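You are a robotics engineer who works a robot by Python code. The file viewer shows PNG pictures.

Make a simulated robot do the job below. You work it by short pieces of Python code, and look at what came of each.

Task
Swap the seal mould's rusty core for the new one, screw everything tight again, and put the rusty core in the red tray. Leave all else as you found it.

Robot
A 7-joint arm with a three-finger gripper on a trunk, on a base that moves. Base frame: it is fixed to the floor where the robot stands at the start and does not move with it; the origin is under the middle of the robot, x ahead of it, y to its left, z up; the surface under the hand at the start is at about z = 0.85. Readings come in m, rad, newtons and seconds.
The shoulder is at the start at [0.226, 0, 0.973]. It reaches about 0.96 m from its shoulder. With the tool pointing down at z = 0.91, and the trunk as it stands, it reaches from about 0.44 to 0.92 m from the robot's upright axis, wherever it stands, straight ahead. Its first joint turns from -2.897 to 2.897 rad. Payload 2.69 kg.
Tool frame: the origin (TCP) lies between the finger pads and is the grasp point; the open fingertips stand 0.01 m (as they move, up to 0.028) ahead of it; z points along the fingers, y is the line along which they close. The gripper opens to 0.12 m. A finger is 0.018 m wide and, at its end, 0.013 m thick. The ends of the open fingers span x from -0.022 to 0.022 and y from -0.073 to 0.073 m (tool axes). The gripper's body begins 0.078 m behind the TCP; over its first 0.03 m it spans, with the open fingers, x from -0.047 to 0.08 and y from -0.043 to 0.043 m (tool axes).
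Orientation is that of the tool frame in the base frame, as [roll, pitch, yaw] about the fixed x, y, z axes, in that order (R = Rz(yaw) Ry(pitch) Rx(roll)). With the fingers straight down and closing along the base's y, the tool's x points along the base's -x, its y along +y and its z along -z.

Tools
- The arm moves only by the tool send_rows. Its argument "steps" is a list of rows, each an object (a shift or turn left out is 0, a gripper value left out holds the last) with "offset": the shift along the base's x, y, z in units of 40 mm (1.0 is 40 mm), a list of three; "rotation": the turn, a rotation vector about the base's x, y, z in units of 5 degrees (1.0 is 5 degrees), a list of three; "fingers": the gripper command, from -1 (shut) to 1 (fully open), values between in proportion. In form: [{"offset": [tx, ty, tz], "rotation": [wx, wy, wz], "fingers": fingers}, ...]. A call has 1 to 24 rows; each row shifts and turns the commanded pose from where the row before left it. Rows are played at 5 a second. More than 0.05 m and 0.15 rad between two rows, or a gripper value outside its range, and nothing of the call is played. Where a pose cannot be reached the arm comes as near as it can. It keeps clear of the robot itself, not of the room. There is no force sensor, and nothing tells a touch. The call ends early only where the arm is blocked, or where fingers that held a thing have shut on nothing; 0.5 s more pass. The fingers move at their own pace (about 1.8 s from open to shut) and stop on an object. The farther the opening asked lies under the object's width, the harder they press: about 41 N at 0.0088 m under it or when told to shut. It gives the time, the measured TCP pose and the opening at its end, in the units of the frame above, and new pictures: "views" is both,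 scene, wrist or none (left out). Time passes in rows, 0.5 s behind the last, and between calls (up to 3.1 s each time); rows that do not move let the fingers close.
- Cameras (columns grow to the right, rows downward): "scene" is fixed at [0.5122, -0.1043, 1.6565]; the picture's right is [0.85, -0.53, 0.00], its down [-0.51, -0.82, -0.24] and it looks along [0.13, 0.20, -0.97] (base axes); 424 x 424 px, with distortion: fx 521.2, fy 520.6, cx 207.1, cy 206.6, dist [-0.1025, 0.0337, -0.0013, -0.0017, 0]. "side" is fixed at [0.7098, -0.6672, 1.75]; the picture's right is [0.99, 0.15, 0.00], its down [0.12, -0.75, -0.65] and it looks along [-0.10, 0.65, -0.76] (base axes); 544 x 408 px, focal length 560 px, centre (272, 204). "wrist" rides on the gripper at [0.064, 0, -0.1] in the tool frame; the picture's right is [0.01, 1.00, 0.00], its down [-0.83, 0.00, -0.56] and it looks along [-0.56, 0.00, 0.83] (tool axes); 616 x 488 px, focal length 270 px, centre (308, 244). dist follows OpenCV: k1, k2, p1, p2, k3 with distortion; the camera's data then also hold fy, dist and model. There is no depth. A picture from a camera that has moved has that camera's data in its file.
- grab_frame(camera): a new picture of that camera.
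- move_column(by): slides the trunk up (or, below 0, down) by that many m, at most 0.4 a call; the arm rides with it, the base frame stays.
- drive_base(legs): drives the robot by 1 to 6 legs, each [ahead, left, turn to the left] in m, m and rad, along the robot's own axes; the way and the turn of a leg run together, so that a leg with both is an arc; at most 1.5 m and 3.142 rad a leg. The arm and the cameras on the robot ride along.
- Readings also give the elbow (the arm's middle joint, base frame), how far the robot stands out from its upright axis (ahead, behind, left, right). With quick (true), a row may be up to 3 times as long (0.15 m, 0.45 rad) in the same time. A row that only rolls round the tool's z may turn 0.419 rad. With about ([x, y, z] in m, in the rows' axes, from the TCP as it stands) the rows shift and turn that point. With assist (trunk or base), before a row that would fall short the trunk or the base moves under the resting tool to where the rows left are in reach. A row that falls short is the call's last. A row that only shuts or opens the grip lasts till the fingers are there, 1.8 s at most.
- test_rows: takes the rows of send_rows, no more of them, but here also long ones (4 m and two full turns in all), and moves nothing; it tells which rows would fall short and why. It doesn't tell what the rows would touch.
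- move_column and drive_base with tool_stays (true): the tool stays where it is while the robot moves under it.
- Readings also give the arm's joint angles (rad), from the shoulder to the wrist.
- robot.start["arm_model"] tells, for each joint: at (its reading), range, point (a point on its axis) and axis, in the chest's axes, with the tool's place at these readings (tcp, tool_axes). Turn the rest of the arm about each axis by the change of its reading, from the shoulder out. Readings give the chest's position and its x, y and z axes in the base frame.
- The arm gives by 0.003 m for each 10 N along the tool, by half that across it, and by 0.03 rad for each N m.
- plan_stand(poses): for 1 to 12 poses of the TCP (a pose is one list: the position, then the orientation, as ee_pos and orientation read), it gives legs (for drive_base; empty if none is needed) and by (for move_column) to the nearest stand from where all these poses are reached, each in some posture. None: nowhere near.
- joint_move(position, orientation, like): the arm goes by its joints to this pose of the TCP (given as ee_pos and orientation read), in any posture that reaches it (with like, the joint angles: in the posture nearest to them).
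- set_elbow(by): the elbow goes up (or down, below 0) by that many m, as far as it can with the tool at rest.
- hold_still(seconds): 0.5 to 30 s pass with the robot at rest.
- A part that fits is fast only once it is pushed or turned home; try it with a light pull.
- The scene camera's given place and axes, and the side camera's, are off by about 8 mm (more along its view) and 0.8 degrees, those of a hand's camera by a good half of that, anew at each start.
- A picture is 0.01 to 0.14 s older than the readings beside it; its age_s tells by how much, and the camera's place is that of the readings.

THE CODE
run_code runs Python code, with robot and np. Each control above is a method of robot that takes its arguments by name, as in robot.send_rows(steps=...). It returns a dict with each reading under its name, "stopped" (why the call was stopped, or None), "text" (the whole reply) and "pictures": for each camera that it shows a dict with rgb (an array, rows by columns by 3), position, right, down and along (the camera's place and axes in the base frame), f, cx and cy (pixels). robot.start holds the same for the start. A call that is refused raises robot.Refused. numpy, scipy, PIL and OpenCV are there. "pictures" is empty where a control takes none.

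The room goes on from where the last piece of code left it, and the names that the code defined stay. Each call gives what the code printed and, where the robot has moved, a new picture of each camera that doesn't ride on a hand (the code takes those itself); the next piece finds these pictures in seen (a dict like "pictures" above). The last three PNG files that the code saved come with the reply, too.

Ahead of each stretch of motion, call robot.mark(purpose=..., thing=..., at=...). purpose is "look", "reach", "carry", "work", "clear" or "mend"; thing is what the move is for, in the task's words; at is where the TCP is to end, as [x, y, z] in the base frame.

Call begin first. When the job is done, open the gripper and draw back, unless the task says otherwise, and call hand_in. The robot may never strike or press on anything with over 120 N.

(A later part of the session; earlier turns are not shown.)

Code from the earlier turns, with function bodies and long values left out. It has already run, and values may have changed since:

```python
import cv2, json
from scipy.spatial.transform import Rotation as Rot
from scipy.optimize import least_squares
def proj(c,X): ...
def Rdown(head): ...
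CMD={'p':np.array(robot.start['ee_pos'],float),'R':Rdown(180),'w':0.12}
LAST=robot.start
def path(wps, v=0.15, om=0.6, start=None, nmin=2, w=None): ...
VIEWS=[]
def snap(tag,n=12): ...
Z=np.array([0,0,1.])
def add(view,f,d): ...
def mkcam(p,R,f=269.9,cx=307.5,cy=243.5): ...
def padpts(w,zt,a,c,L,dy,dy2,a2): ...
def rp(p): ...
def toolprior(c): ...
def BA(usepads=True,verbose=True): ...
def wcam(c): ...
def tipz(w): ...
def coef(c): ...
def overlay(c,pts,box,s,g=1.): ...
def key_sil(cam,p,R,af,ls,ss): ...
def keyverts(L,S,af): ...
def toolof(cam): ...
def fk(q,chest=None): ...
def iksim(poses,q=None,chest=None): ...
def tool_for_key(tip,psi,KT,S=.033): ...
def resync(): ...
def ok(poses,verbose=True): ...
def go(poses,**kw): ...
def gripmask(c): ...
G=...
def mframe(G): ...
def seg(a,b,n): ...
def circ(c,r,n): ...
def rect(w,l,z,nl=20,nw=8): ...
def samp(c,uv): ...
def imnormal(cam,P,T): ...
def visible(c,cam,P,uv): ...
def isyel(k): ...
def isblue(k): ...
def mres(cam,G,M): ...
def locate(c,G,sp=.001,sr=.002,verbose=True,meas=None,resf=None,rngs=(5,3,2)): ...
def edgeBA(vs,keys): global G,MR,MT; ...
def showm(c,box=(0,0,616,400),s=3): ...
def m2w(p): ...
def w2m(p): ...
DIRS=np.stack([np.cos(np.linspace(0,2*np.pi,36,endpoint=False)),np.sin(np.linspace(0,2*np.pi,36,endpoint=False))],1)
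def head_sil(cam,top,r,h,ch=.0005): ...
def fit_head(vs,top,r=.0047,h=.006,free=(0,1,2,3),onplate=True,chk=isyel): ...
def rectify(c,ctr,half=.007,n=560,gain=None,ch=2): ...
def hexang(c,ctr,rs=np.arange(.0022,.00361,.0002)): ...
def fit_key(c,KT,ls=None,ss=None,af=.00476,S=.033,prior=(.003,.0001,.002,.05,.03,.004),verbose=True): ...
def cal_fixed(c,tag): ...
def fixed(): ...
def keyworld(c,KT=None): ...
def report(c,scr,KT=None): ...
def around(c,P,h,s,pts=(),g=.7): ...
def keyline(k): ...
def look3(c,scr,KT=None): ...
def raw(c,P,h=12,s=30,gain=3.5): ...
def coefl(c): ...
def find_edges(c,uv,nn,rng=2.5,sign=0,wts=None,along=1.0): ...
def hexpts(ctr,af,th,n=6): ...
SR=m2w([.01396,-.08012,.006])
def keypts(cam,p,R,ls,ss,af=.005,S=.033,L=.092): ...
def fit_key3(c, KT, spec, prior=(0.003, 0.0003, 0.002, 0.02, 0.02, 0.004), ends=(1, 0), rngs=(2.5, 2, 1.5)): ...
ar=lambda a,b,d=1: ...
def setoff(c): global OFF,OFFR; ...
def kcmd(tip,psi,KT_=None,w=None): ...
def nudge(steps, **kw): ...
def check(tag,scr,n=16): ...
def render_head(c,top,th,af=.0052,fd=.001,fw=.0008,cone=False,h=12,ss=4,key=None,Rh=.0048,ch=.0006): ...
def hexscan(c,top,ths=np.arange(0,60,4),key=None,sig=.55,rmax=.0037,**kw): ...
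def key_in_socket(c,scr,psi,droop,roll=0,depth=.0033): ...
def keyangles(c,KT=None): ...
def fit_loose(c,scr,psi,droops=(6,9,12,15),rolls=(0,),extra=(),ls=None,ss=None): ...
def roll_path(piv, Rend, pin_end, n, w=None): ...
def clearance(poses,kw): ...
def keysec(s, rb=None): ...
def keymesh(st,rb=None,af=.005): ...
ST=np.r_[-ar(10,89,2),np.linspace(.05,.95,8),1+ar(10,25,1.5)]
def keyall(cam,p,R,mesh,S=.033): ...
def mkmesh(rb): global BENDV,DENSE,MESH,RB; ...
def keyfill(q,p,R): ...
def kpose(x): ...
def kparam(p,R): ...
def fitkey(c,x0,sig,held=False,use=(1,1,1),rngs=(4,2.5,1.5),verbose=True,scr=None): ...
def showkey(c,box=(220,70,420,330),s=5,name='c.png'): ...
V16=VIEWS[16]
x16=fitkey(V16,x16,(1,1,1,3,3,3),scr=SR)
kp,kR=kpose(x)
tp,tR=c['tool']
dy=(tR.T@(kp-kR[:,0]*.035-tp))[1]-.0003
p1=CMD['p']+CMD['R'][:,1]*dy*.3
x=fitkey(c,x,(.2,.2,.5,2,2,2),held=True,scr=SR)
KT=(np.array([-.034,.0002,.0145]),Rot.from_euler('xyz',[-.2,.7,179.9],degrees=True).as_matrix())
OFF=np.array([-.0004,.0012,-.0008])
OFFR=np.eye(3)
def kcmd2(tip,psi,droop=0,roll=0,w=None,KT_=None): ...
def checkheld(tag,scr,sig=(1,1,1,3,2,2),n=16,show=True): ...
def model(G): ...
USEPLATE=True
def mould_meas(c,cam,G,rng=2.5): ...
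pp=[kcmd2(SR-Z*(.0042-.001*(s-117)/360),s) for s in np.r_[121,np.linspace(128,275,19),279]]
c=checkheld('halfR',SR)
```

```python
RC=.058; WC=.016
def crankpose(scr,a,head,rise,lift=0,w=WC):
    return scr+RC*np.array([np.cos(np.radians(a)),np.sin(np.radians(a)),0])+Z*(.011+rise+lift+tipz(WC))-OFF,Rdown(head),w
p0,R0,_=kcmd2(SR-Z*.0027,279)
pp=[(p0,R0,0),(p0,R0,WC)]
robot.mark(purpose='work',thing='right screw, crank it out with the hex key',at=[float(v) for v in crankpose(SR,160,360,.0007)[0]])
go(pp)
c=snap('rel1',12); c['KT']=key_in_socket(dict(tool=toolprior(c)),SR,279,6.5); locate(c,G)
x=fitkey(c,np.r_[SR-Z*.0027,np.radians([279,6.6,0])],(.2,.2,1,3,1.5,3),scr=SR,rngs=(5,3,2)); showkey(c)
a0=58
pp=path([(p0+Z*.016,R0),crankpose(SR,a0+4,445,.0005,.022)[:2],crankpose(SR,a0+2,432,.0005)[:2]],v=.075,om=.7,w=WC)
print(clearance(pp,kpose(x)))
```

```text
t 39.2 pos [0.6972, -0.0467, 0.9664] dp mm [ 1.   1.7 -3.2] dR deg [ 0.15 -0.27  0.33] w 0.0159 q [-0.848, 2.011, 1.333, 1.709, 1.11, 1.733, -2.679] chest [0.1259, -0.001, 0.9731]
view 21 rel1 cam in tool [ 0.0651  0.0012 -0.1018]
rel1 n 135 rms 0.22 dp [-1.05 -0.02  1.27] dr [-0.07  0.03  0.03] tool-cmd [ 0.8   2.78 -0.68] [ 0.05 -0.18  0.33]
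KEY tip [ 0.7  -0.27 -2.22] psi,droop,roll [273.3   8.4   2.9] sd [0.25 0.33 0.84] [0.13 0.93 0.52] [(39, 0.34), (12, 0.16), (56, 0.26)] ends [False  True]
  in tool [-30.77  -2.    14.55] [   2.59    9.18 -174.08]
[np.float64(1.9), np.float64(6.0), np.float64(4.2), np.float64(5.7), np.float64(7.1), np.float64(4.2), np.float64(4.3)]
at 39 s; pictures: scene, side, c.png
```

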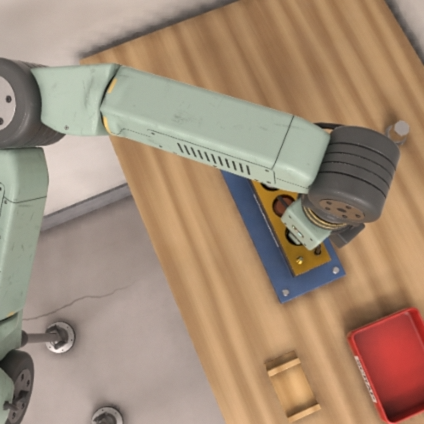

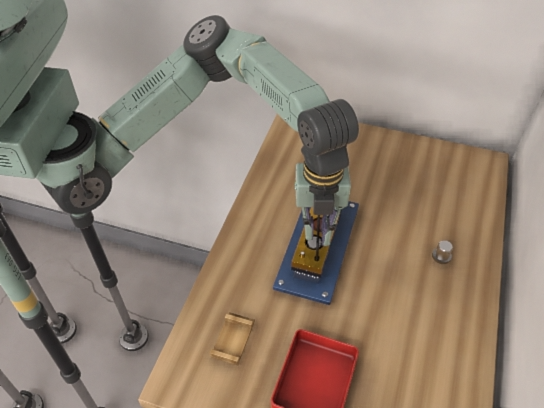

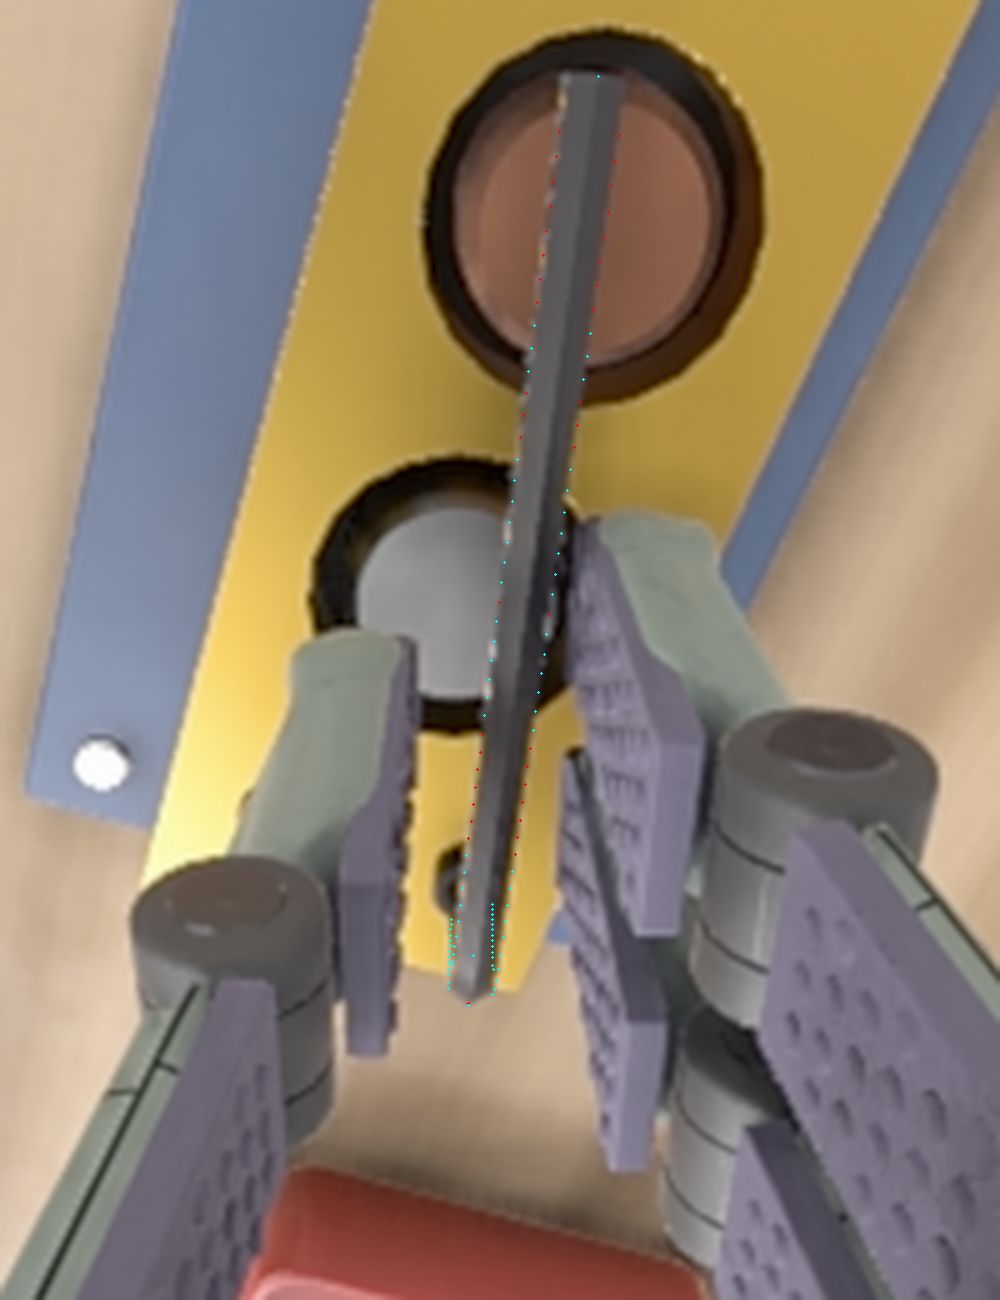

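```python
pp=path([(p0+Z*.018,R0),crankpose(SR,60,445,.0005,.024)[:2],crankpose(SR,56,432,.0005)[:2]],v=.07,om=.7,w=WC)
print(np.array(clearance(pp,kpose(x))))
angs=[60,66,74,85,98,112,126,140,154,166,172]
pp+=[crankpose(SR,a,432-7*(i+1),.0005) for i,a in enumerate(angs)]
go(pp); CA=172; CH=432-77
def lead(a,head,sgn=1,w=WC):
    ctr=RC*np.array([np.cos(np.radians(a)),np.sin(np.radians(a)),0]); P=ctr+np.array([(sx*.022,w/2+y,0) for sx in(-1,1) for y in(0,.012)]+[(sx*.009,-w/2-.012,0) for sx in(-1,1)])@Rdown(head).T
    d=(np.degrees(np.arctan2(P[:,1],P[:,0]))-a+180)%360-180; d=sgn*d+np.degrees(.0025/np.linalg.norm(P,axis=1)); return a+sgn*d.max()+180
def findkey(c,scr,psi0,rise,span=12):
    if 'fixed' not in c: c['fixed']=fixed()
    best=None
    for ps in psi0+np.arange(-span,span+.1,1):
      for ro in(-6,-3,0,3,6):
        x=np.r_[scr+Z*(rise-.0032),np.radians([ps,6.6,ro])]; s=0
        for q in (c,)+tuple(c['fixed']):
            P,N=keyall(q['cam'],*kpose(x),MESH); d=2 if q is c else 1.3; r=np.log((samp(q,P+d*N).max(1)+10)/(samp(q,P-d*N).max(1)+10))[:-2].reshape(-1,2).min(1); s+=np.clip(r,0,1).sum()
        if best is None or s>best[0]: best=(s,x)
    return best[1]
def checkfree(tag,scr,psi0,rise,span=12,show=True):
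    c=snap(tag,12); c['KT']=key_in_socket(dict(tool=toolprior(c)),scr+Z*rise,psi0,6.5); locate(c,G)
    x0=findkey(c,scr,psi0,rise,span); x=fitkey(c,x0,(.3,.3,1.5,2,2,3),scr=scr)
    if show: look3(c,scr); showkey(c,(100,0,520,380),3)
    return c,x
c,x=checkfree('crank1',SR,lead(CA,CH),.0008)
```

```text
[ 2.1  6.8  5.9  7.6 10.2  7.5  7.7]
t 43.3 pos [0.6427, -0.0714, 0.9632] dp mm [-1.5  2.3 -0.4] dR deg [ 0.27  0.03 -0.16] w 0.0159 q [-0.85, 1.904, 1.197, 1.887, 1.131, 1.803, -1.061] chest [0.126, -0.001, 0.973]
view 22 crank1 cam in tool [ 0.0651  0.0023 -0.1003]
crank1 n 229 rms 0.21 dp [0.03 1.32 0.01] dr [0.04 0.06 0.09] tool-cmd [-0.63  1.94 -0.04] [ 0.32  0.02 -0.08]
KEY tip [-0.07 -0.14 -2.29] psi,droop,roll [384.2   6.2   1.8] sd [0.11 0.19 0.26] [0.08 0.27 0.34] [(28, 0.18), (16, 0.06), (94, 0.15)] ends [False False]
  in tool [55.57  6.5   9.45] [  1.49   6.06 -29.31]
at 43 s; pictures: scene, side, b.png, a.png, c.png
```

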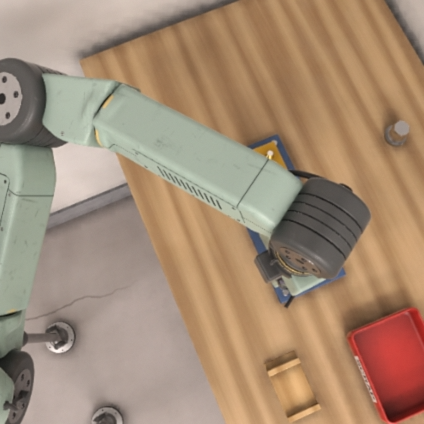

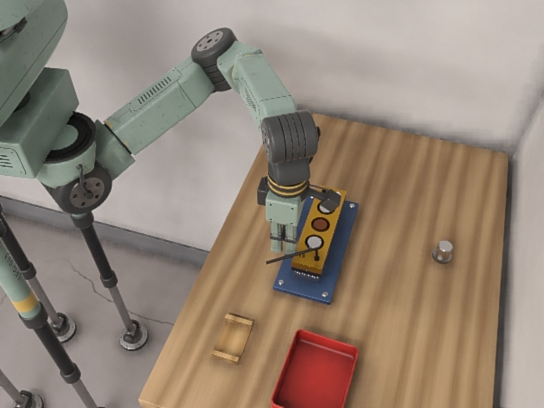

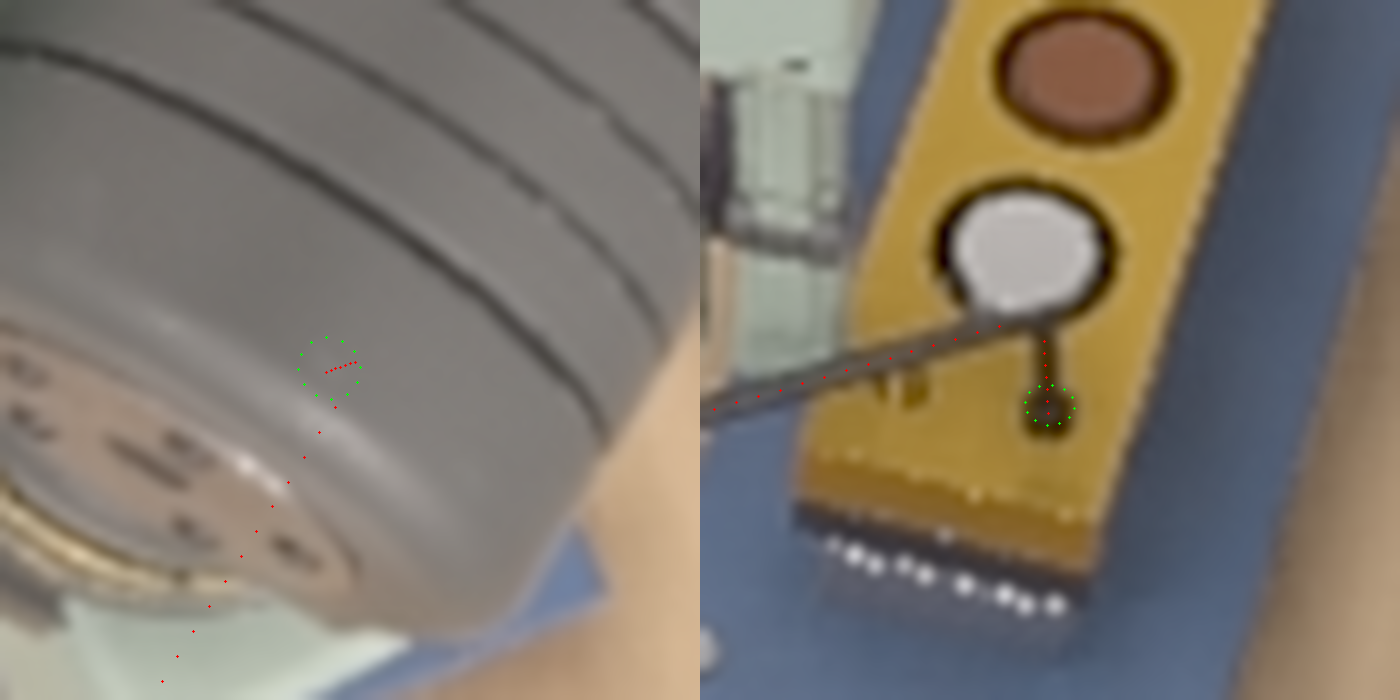

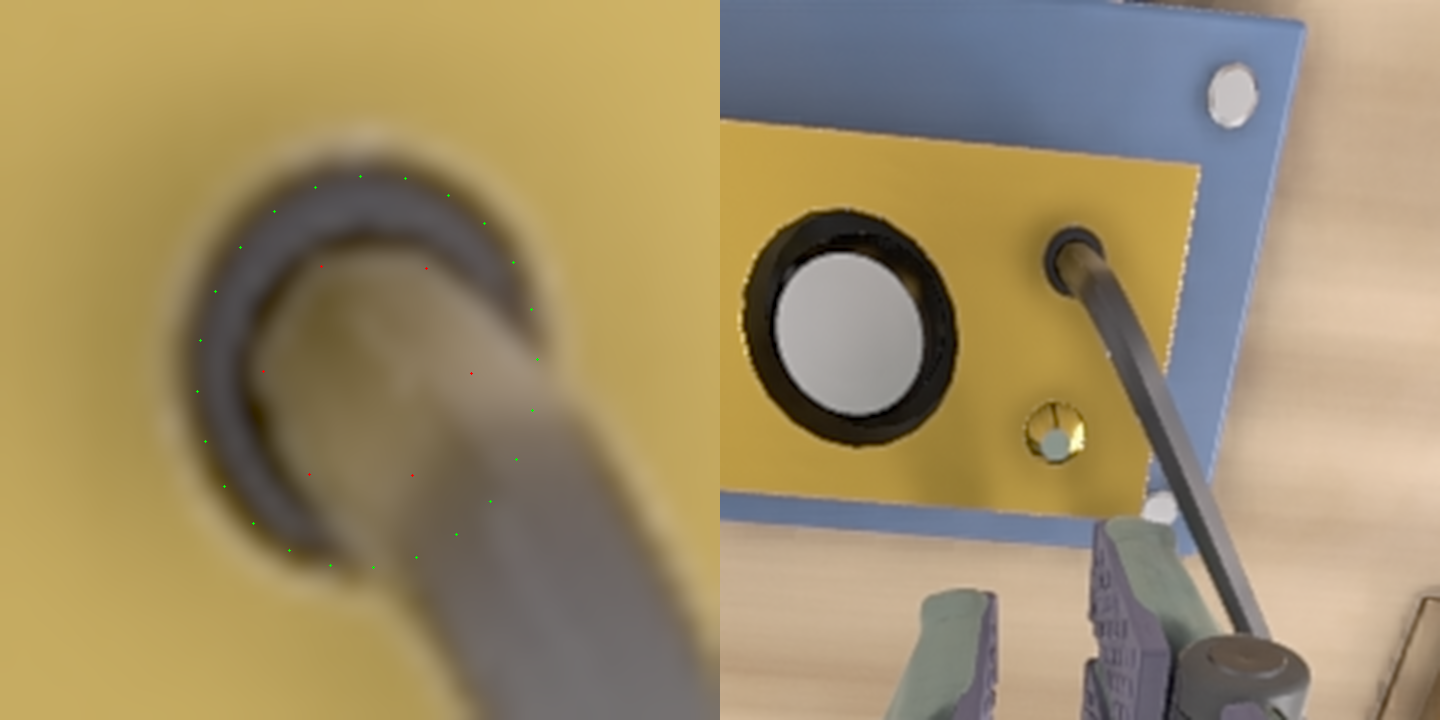

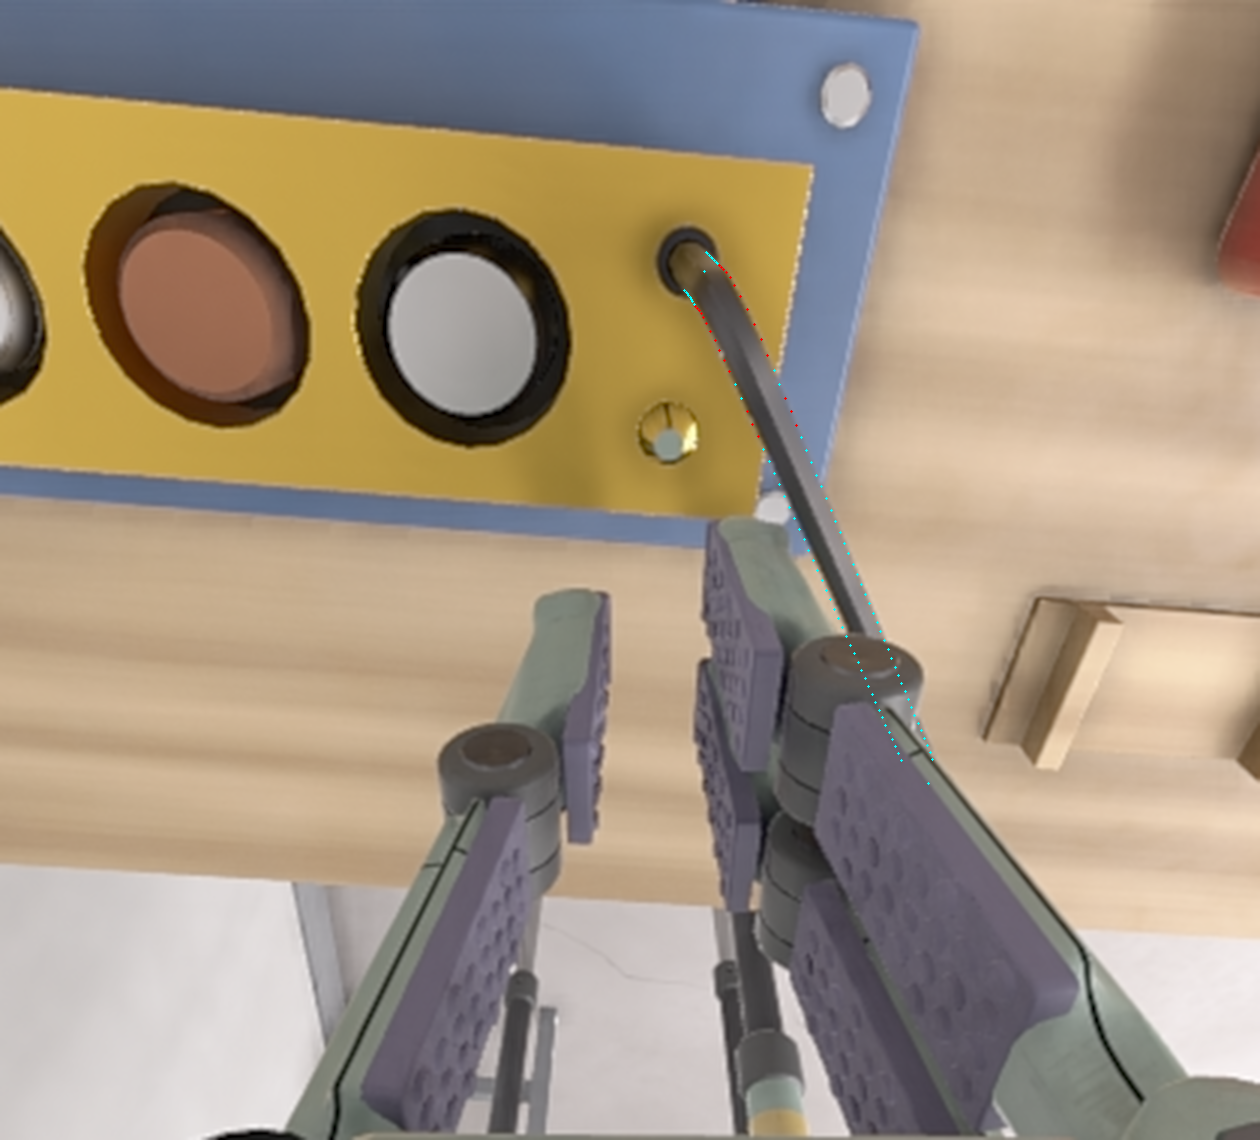

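```python
OFF=np.array([-.0002,.0016,-.0005])
def crank(scr,da,head,rise0,rise1,step=22):
    global CA,CH
    n=int(np.ceil(abs(da)/step))+1; wt=np.ones(n); wt[0]=.4; wt[1]=.8; wt[-1]=.4; wt[-2]=.8; t=np.cumsum(wt)/wt.sum()
    pp=[crankpose(scr,CA+da*s,CH+(head-CH)*s,rise0+(rise1-rise0)*s) for s in t]
    robot.mark(purpose='work',thing=WHAT,at=[float(v) for v in pp[-1][0]])
    go(pp); CA+=da; CH=head
WHAT='right screw, crank it out with the hex key'
crank(SR,340,290,.0008,.0018,18)
c,x=checkfree('crank2',SR,lead(CA,CH),.0018)
```

```text
t 47.7 pos [0.6503, -0.0528, 0.9643] dp mm [ 0.   2.2 -0.3] dR deg [-0.16 -0.22 -0.07] w 0.0159 q [-0.894, 1.894, 1.194, 1.874, 1.14, 1.805, 0.126] chest [0.1264, -0.0009, 0.9729]
view 23 crank2 cam in tool [ 0.0629 -0.0002 -0.1001]
crank2 n 192 rms 0.22 dp [0.29 1.24 0.02] dr [-0.14 -0.17 -0.01] tool-cmd [-0.08  3.34  0.02] [-0.36 -0.39 -0.07]
KEY tip [ 0.85 -0.2  -1.48] psi,droop,roll [717.9   7.5   6.5] sd [0.18 0.38 1.02] [0.45 0.67 1.32] [(1, 0.65), (4, 0.2), (40, 0.21)] ends [False  True]
  in tool [ 46.91 -33.47  10.59] [  6.87   7.1  -67.89]
at 48 s; pictures: scene, side, b.png, a.png, c.png
```

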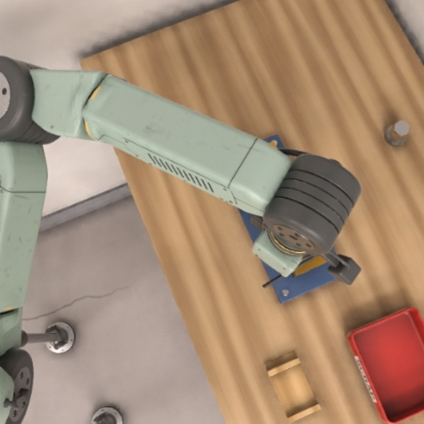

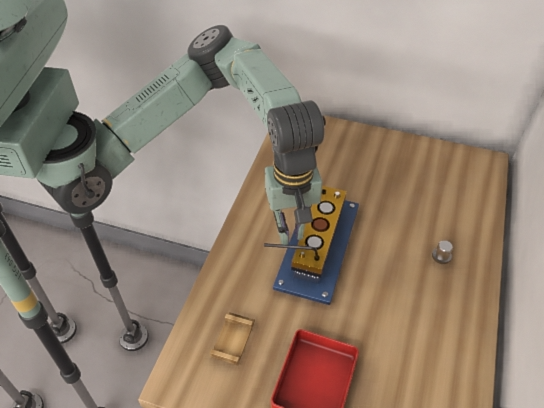

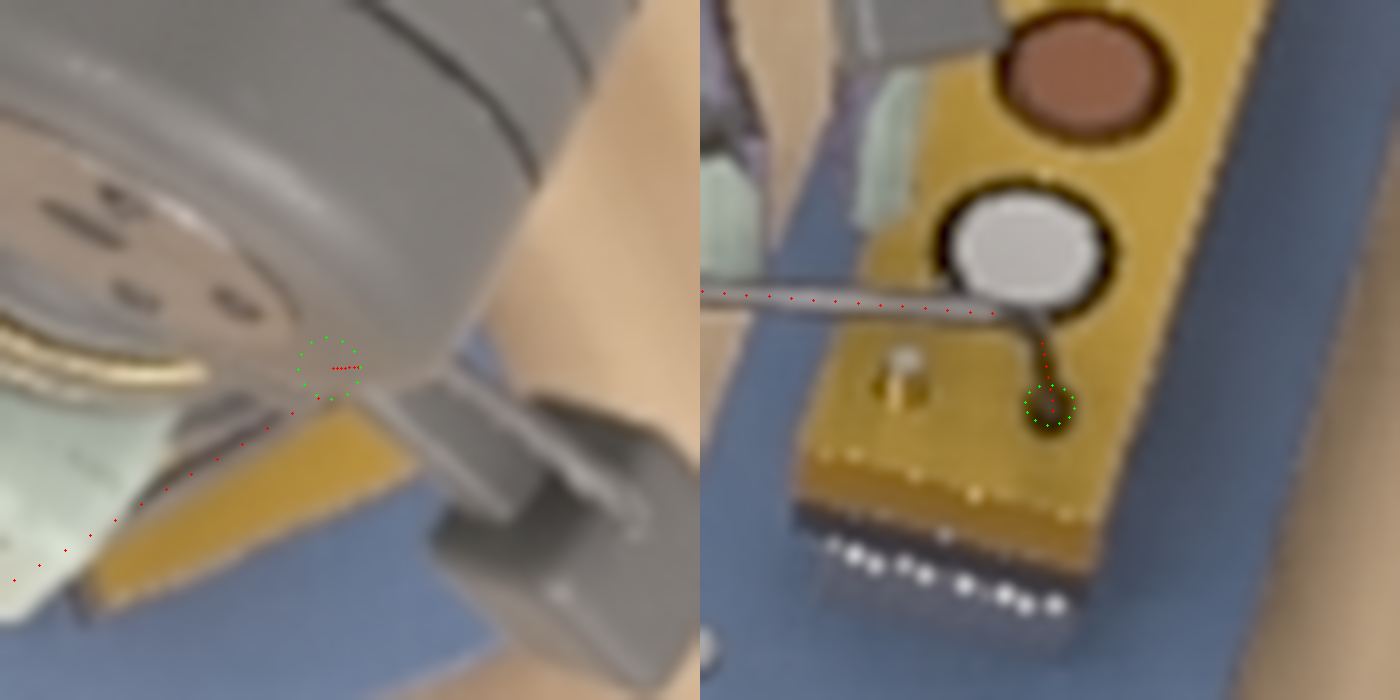

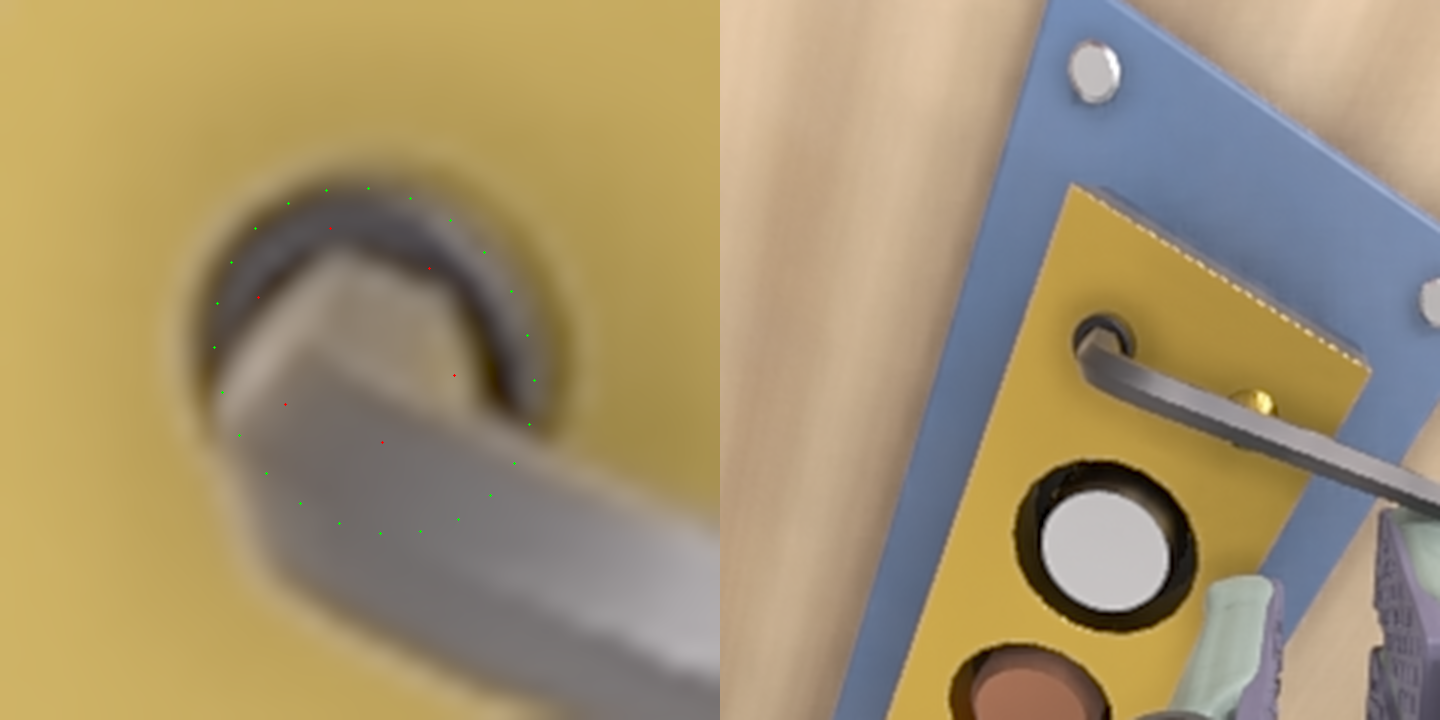

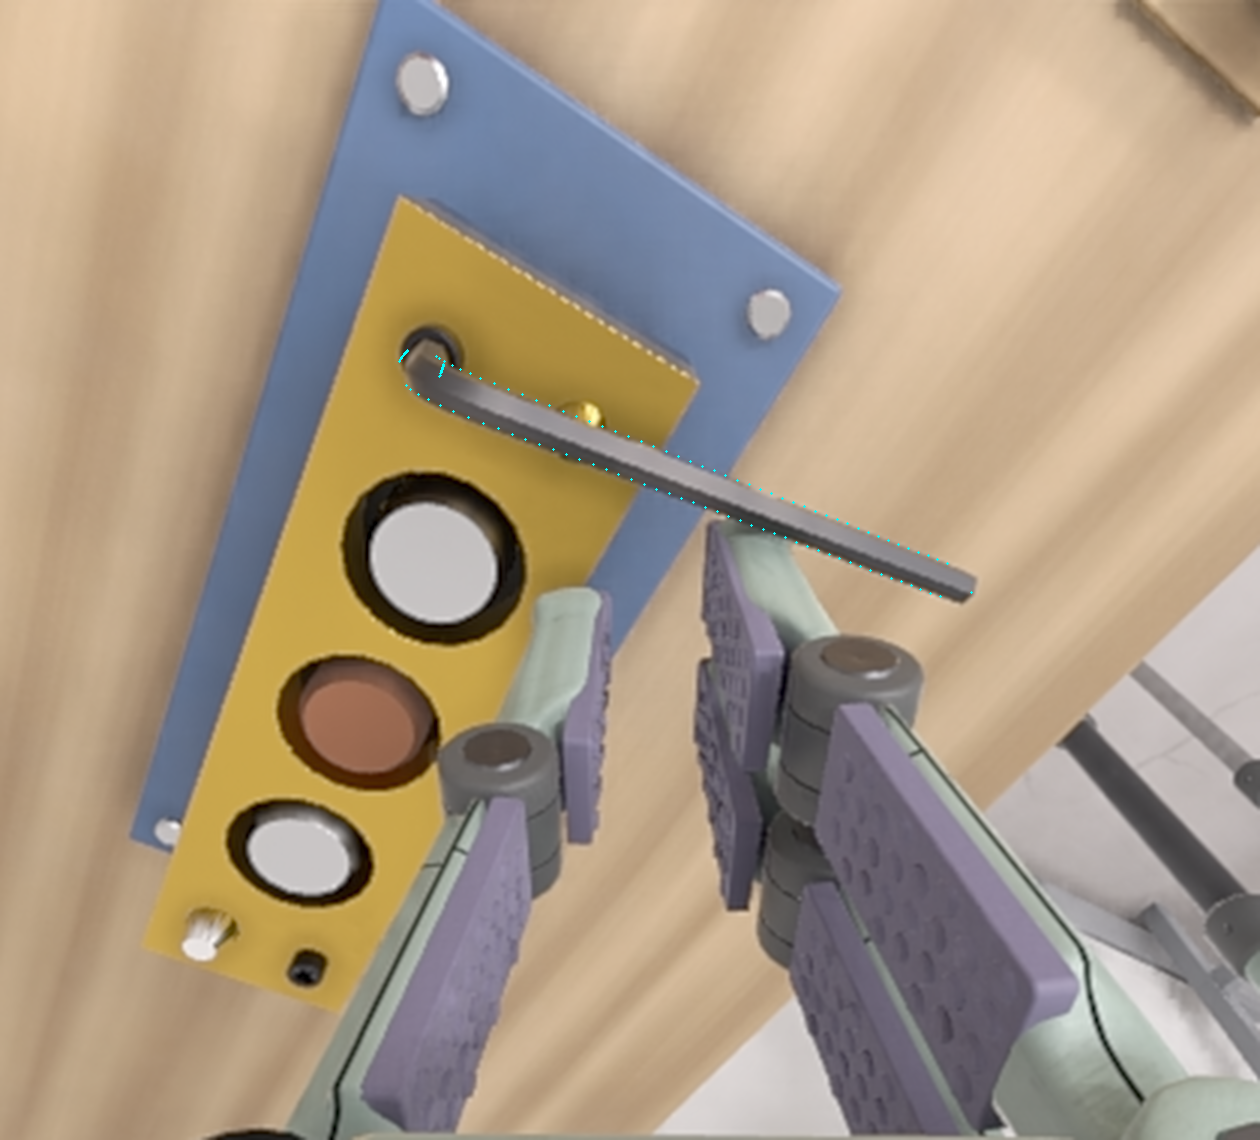

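```python
import inspect
def fitkey(c,x0,sig,held=False,use=(1,1,1),rngs=(3,2,1.3),verbose=True,scr=None):
    if 'fixed' not in c: c['fixed']=fixed()
    pics=[q for q,u in zip((c,)+tuple(c['fixed']),use) if u]; x=np.array(x0,float); sig=np.r_[np.array(sig[:3])/1e3,np.radians(sig[3:])]; tp,tR=c['tool']
    for rng in rngs:
        E=[]
        for q in pics:
            p,R=kpose(x); P,N=keyall(q['cam'],p,R,MESH); rg=rng if q is c else min(rng,1.5)
            o=samp(q,P+N*(rg+1)); warm=o[:,0]>1.25*o[:,2]
            Q,g=find_edges(q,P,N,rg,1,along=.4)
            if warm.any(): Q[warm],g[warm]=find_edges(q,P[warm],N[warm],rg,1,wts=(.6,.4,0),along=.4)
            g=g>(4 if q is c else 6)
            m=keyfill(q,p,R); t=((P+N*1.5+.5)*4).astype(int); g&=m[np.clip(t[:,1],0,m.shape[0]-1),np.clip(t[:,0],0,m.shape[1]-1)]==0
            ins=samp(q,Q-N*(2 if q is c else 1.3)); out=samp(q,Q+N*2); g&=((ins.max(1)<95)|((ins.max(1)<165)&(np.ptp(ins,axis=1)<16)&(ins[:,1]<=ins[:,0]+2)))&(out.max(1)>ins.max(1)+15)
            n=len(g)-2; wd=((Q-P)*N).sum(1)[:n].reshape(-1,2).sum(1); both=g[:n].reshape(-1,2).all(1)&(abs(wd)<(1.1 if q is c else .6))
            if q is c and c['w']<.012:
                v=proj(c['cam'],p+MESH[0]@R.T); both&=~((v[:,1]>172)&(v[:,1]<286)&(abs(v[:,0]-320)<25))
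            g[:n]=np.repeat(both,2)
            if q is not c: g[-2:]=False
            E.append((Q,N,g))
        wt=np.r_[np.ones(2*len(ST)),1.5,1.5]
        parts=lambda x:[(((keyall(q['cam'],*kpose(x),MESH)[0]-Q)*N).sum(1)*wt)[g] for q,(Q,N,g) in zip(pics,E)]
        def f(x):
            r=[np.concatenate(parts(x))/.3,(x-x0)/sig]
            if held:
                p,R=kpose(x); p=tR.T@(p-tp); R=tR.T@R; r.append([(p[1]-.0003)/.0003,R[1,0]/.01])
            return np.concatenate(r)
        s=least_squares(f,x,loss='soft_l1',x_scale=sig); x=s.x
    p,R=kpose(x); c['KT']=(tR.T@(p-tp),tR.T@R); c.pop('mask',None); c['kx']=x; c['kE']=E
    if verbose:
        sd=np.sqrt(np.diag(np.linalg.inv(s.jac.T@s.jac)))
        print('KEY tip',np.round((x[:3]-(0 if scr is None else scr))*1e3,2),'psi,droop,roll',np.round(np.degrees(x[3:]),1),'sd',np.round(sd[:3]*1e3,2),np.round(np.degrees(sd[3:]),2),[(len(r),round(float(np.sqrt((r**2).mean())),2)) for r in parts(x) if len(r)],'ends',E[0][2][-2:])
        print('  in tool',np.round(c['KT'][0]*1e3,2),np.round(Rot.from_matrix(c['KT'][1]).as_euler('xyz',degrees=True),2))
    return x
def headrise(c,scr,rise):
    for pics in ([c],[c['fixed'][1]]):
        try:
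            x=np.array([0,0,rise])
            for rng in(3,2,1.3):
                E=[]
                for q in pics:
                    P=head_sil(q['cam'],scr+x,.00478,.006); Q,g=find_edges(q,P,DIRS,rng if q is c else 1.3,1,along=.3)
                    g=(g>6)&isyel(samp(q,Q+DIRS*2))&visible(q,q['cam'],np.tile(scr,(36,1)),Q)
                    if c.get('kx') is not None:
                        m=cv2.dilate(keyfill(q,*kpose(c['kx'])),np.ones((11,11),np.uint8)); t=((P+.5)*4).astype(int); g&=m[t[:,1],t[:,0]]==0
                    E.append((Q,g))
                s=least_squares(lambda x:np.r_[np.concatenate([((head_sil(q['cam'],scr+x,.00478,.006)-Q)*DIRS).sum(1)[g] for q,(Q,g) in zip(pics,E)])/.3,x[:2]/.00003,(x[2]-rise)/.01],x,x_scale=.001); x=s.x
            print('head rise mm',np.round(x[2]*1e3,2),'n',len(s.fun)-3,'rms',round(s.fun.std()*.3,2))
        except Exception as e: print(e)
x=fitkey(c,x,(.3,.3,1.5,2,2,3),scr=SR); headrise(c,SR,.0017); headrise(VIEWS[-2],SR,.0008)
crank(SR,423,290,.0018,.003)
c,x=checkfree('crank3',SR,lead(CA,CH),.003); headrise(c,SR,.003); print('turns',(np.degrees(x[3])-100)/360)
```

```text
KEY tip [ 0.57 -0.22 -1.67] psi,droop,roll [718.2   7.1   5.6] sd [0.13 0.27 0.58] [0.15 0.48 0.53] [(44, 0.22), (4, 0.15), (40, 0.22)] ends [ True  True]
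  in tool [ 46.47 -33.61  10.69] [  5.98   6.68 -68.24]
head rise mm 2.02 n 19 rms 0.16
head rise mm 1.87 n 8 rms 0.05
head rise mm 0.59 n 24 rms 0.15
head rise mm 1.33 n 6 rms 0.07
t 52.4 pos [0.6535, -0.1138, 0.9666] dp mm [-0.5  1.7  0.8] dR deg [-0.13 -0.14 -0.07] w 0.0159 q [-0.749, 1.962, 1.257, 1.822, 1.108, 1.751, 0.044] chest [0.1264, -0.001, 0.9729]
view 24 crank3 cam in tool [ 0.0639 -0.0011 -0.0981]
crank3 n 119 rms 0.17 dp [-0.29  1.22  0.17] dr [-0.11 -0.15  0.02] tool-cmd [-0.6   2.49  0.27] [-0.3  -0.27 -0.01]
KEY tip [1.1  0.69 1.13] psi,droop,roll [1134.8   10.5    2.7] sd [0.35 0.46 1.2 ] [0.38 1.33 0.79] [(67, 0.18), (56, 0.36)] ends [False  True]
  in tool [ -9.7  -53.3    9.07] [   3.09   10.55 -124.72]
head rise mm 2.41 n 11 rms 0.11
head rise mm 2.48 n 15 rms 0.11
turns 2.8743799511813912
at 53 s; pictures: scene, side, b.png, a.png, c.png
```

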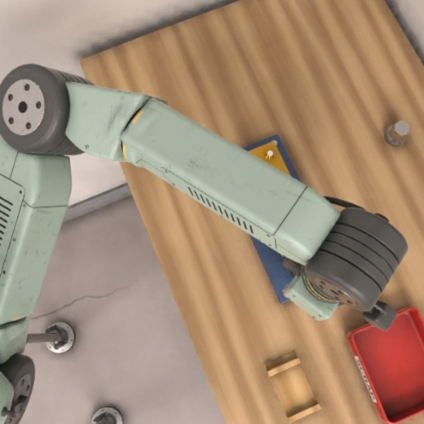

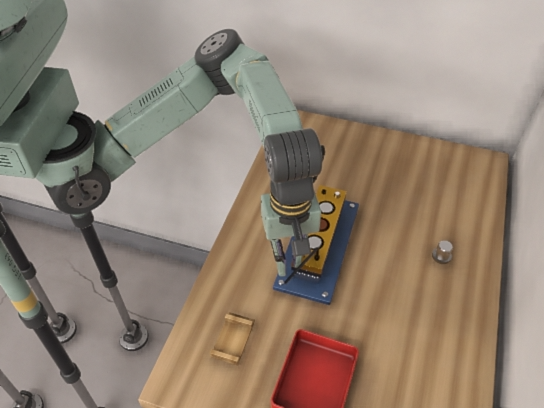

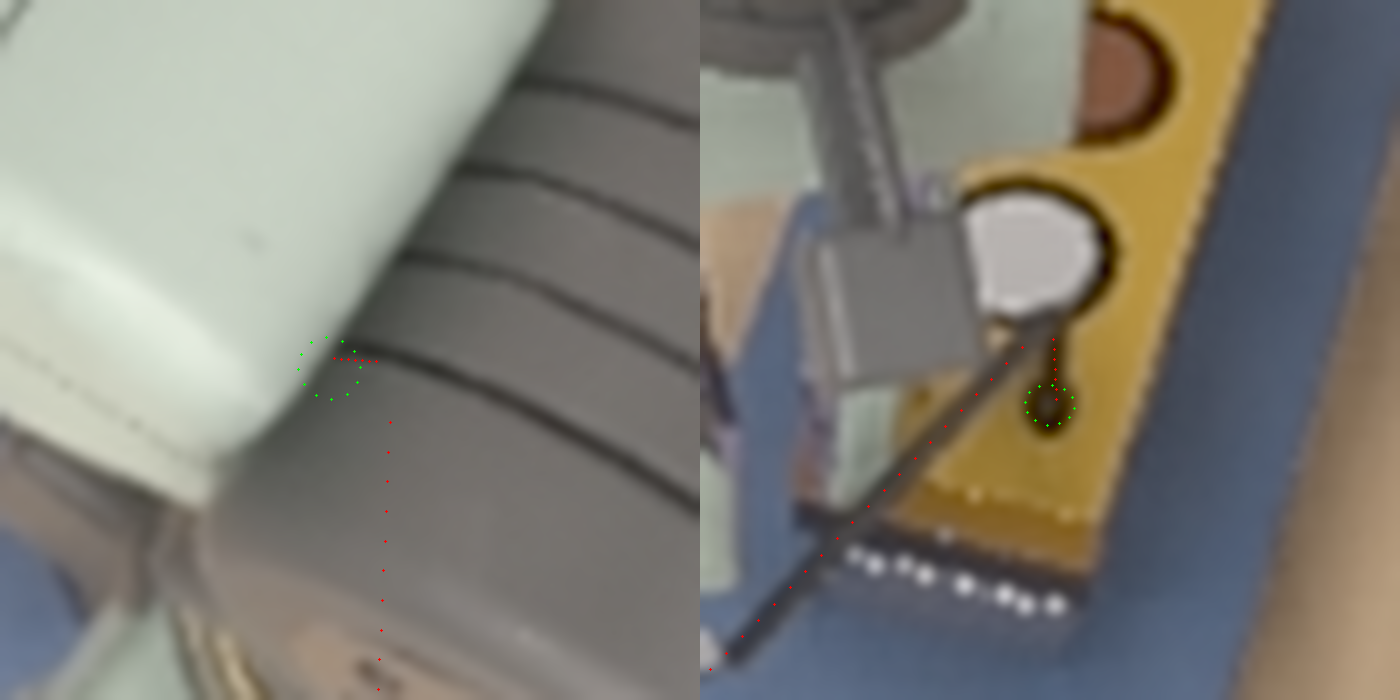

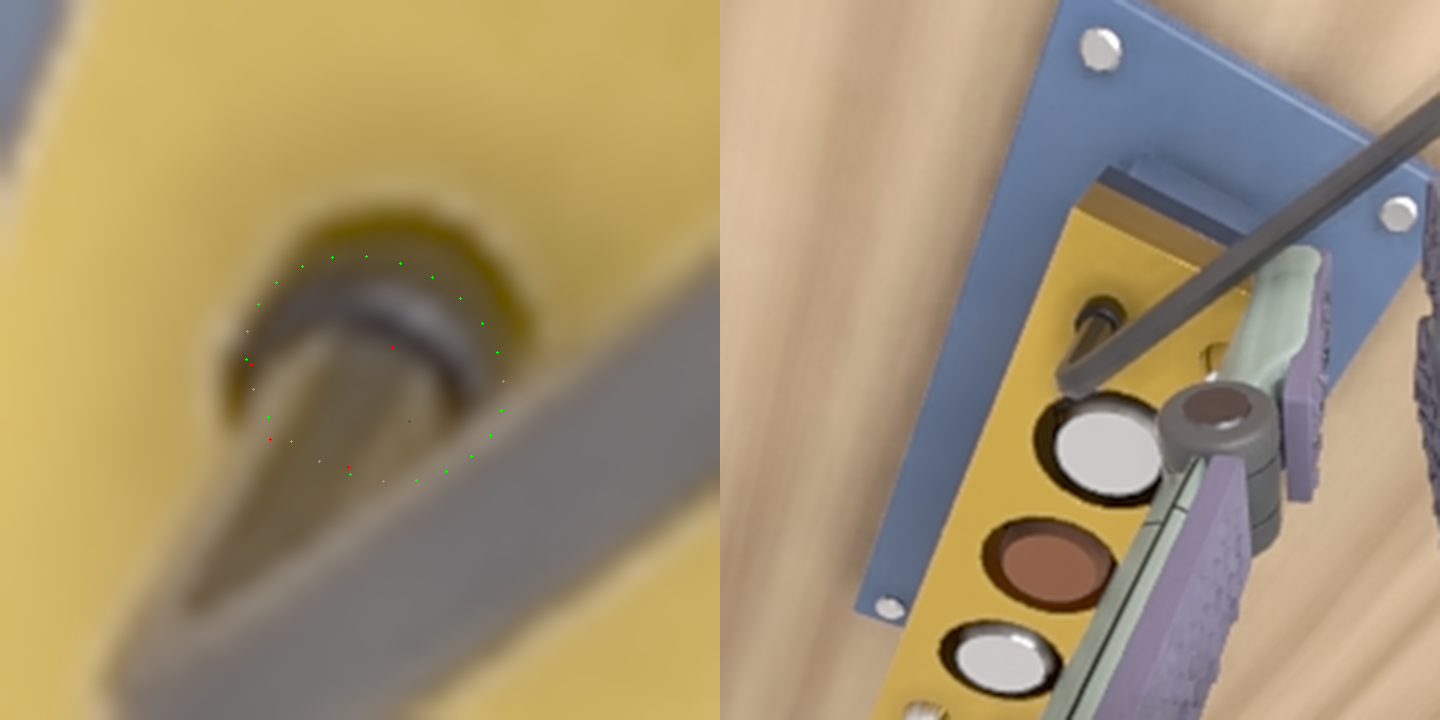

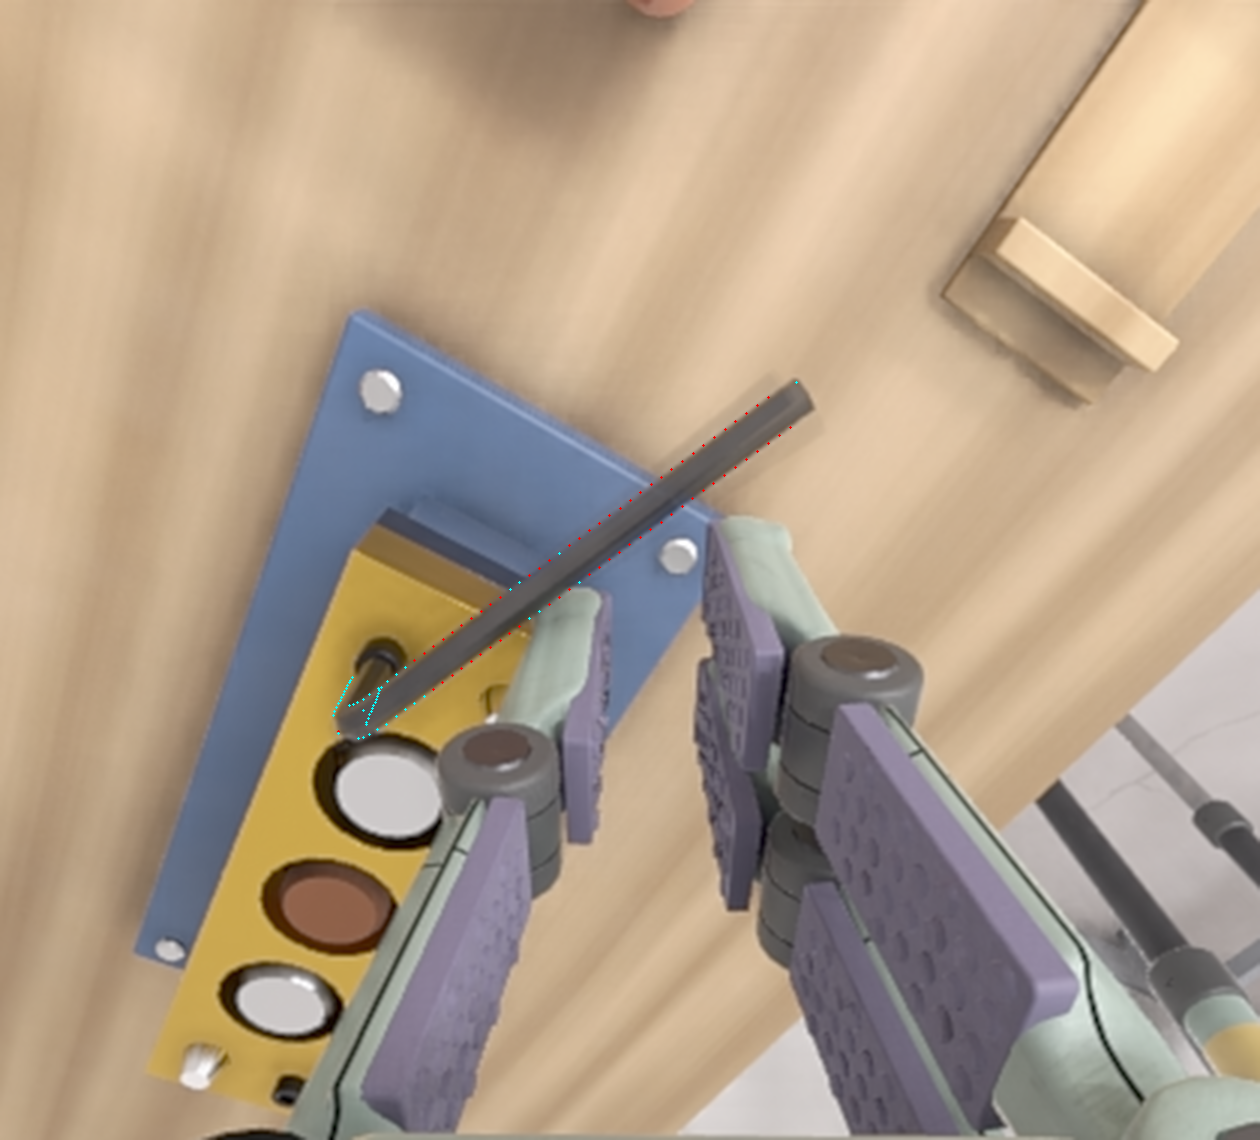

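```python
c,x=checkfree('crank3b',SR,lead(CA,CH),.0025,20); headrise(c,SR,.0025); print('turns',(np.degrees(x[3])-100)/360,lead(CA,CH))
```

```text
view 25 crank3b cam in tool [ 0.0639 -0.0011 -0.0981]
crank3b n 117 rms 0.17 dp [-0.24  1.28  0.08] dr [-0.12 -0.15  0.01] tool-cmd [-0.54  2.55  0.17] [-0.31 -0.27 -0.02]
KEY tip [1.07 0.31 1.63] psi,droop,roll [1134.8   10.5    2.7] sd [0.34 0.26 0.53] [0.26 0.94 0.7 ] [(70, 0.18), (60, 0.37)] ends [ True  True]
  in tool [ -9.32 -53.04   8.48] [   3.06   10.59 -124.71]
head rise mm 2.47 n 11 rms 0.1
head rise mm 2.49 n 15 rms 0.12
turns 2.8743599667406783 1136.9939661437838
at 53 s; pictures: b.png, a.png, c.png
```

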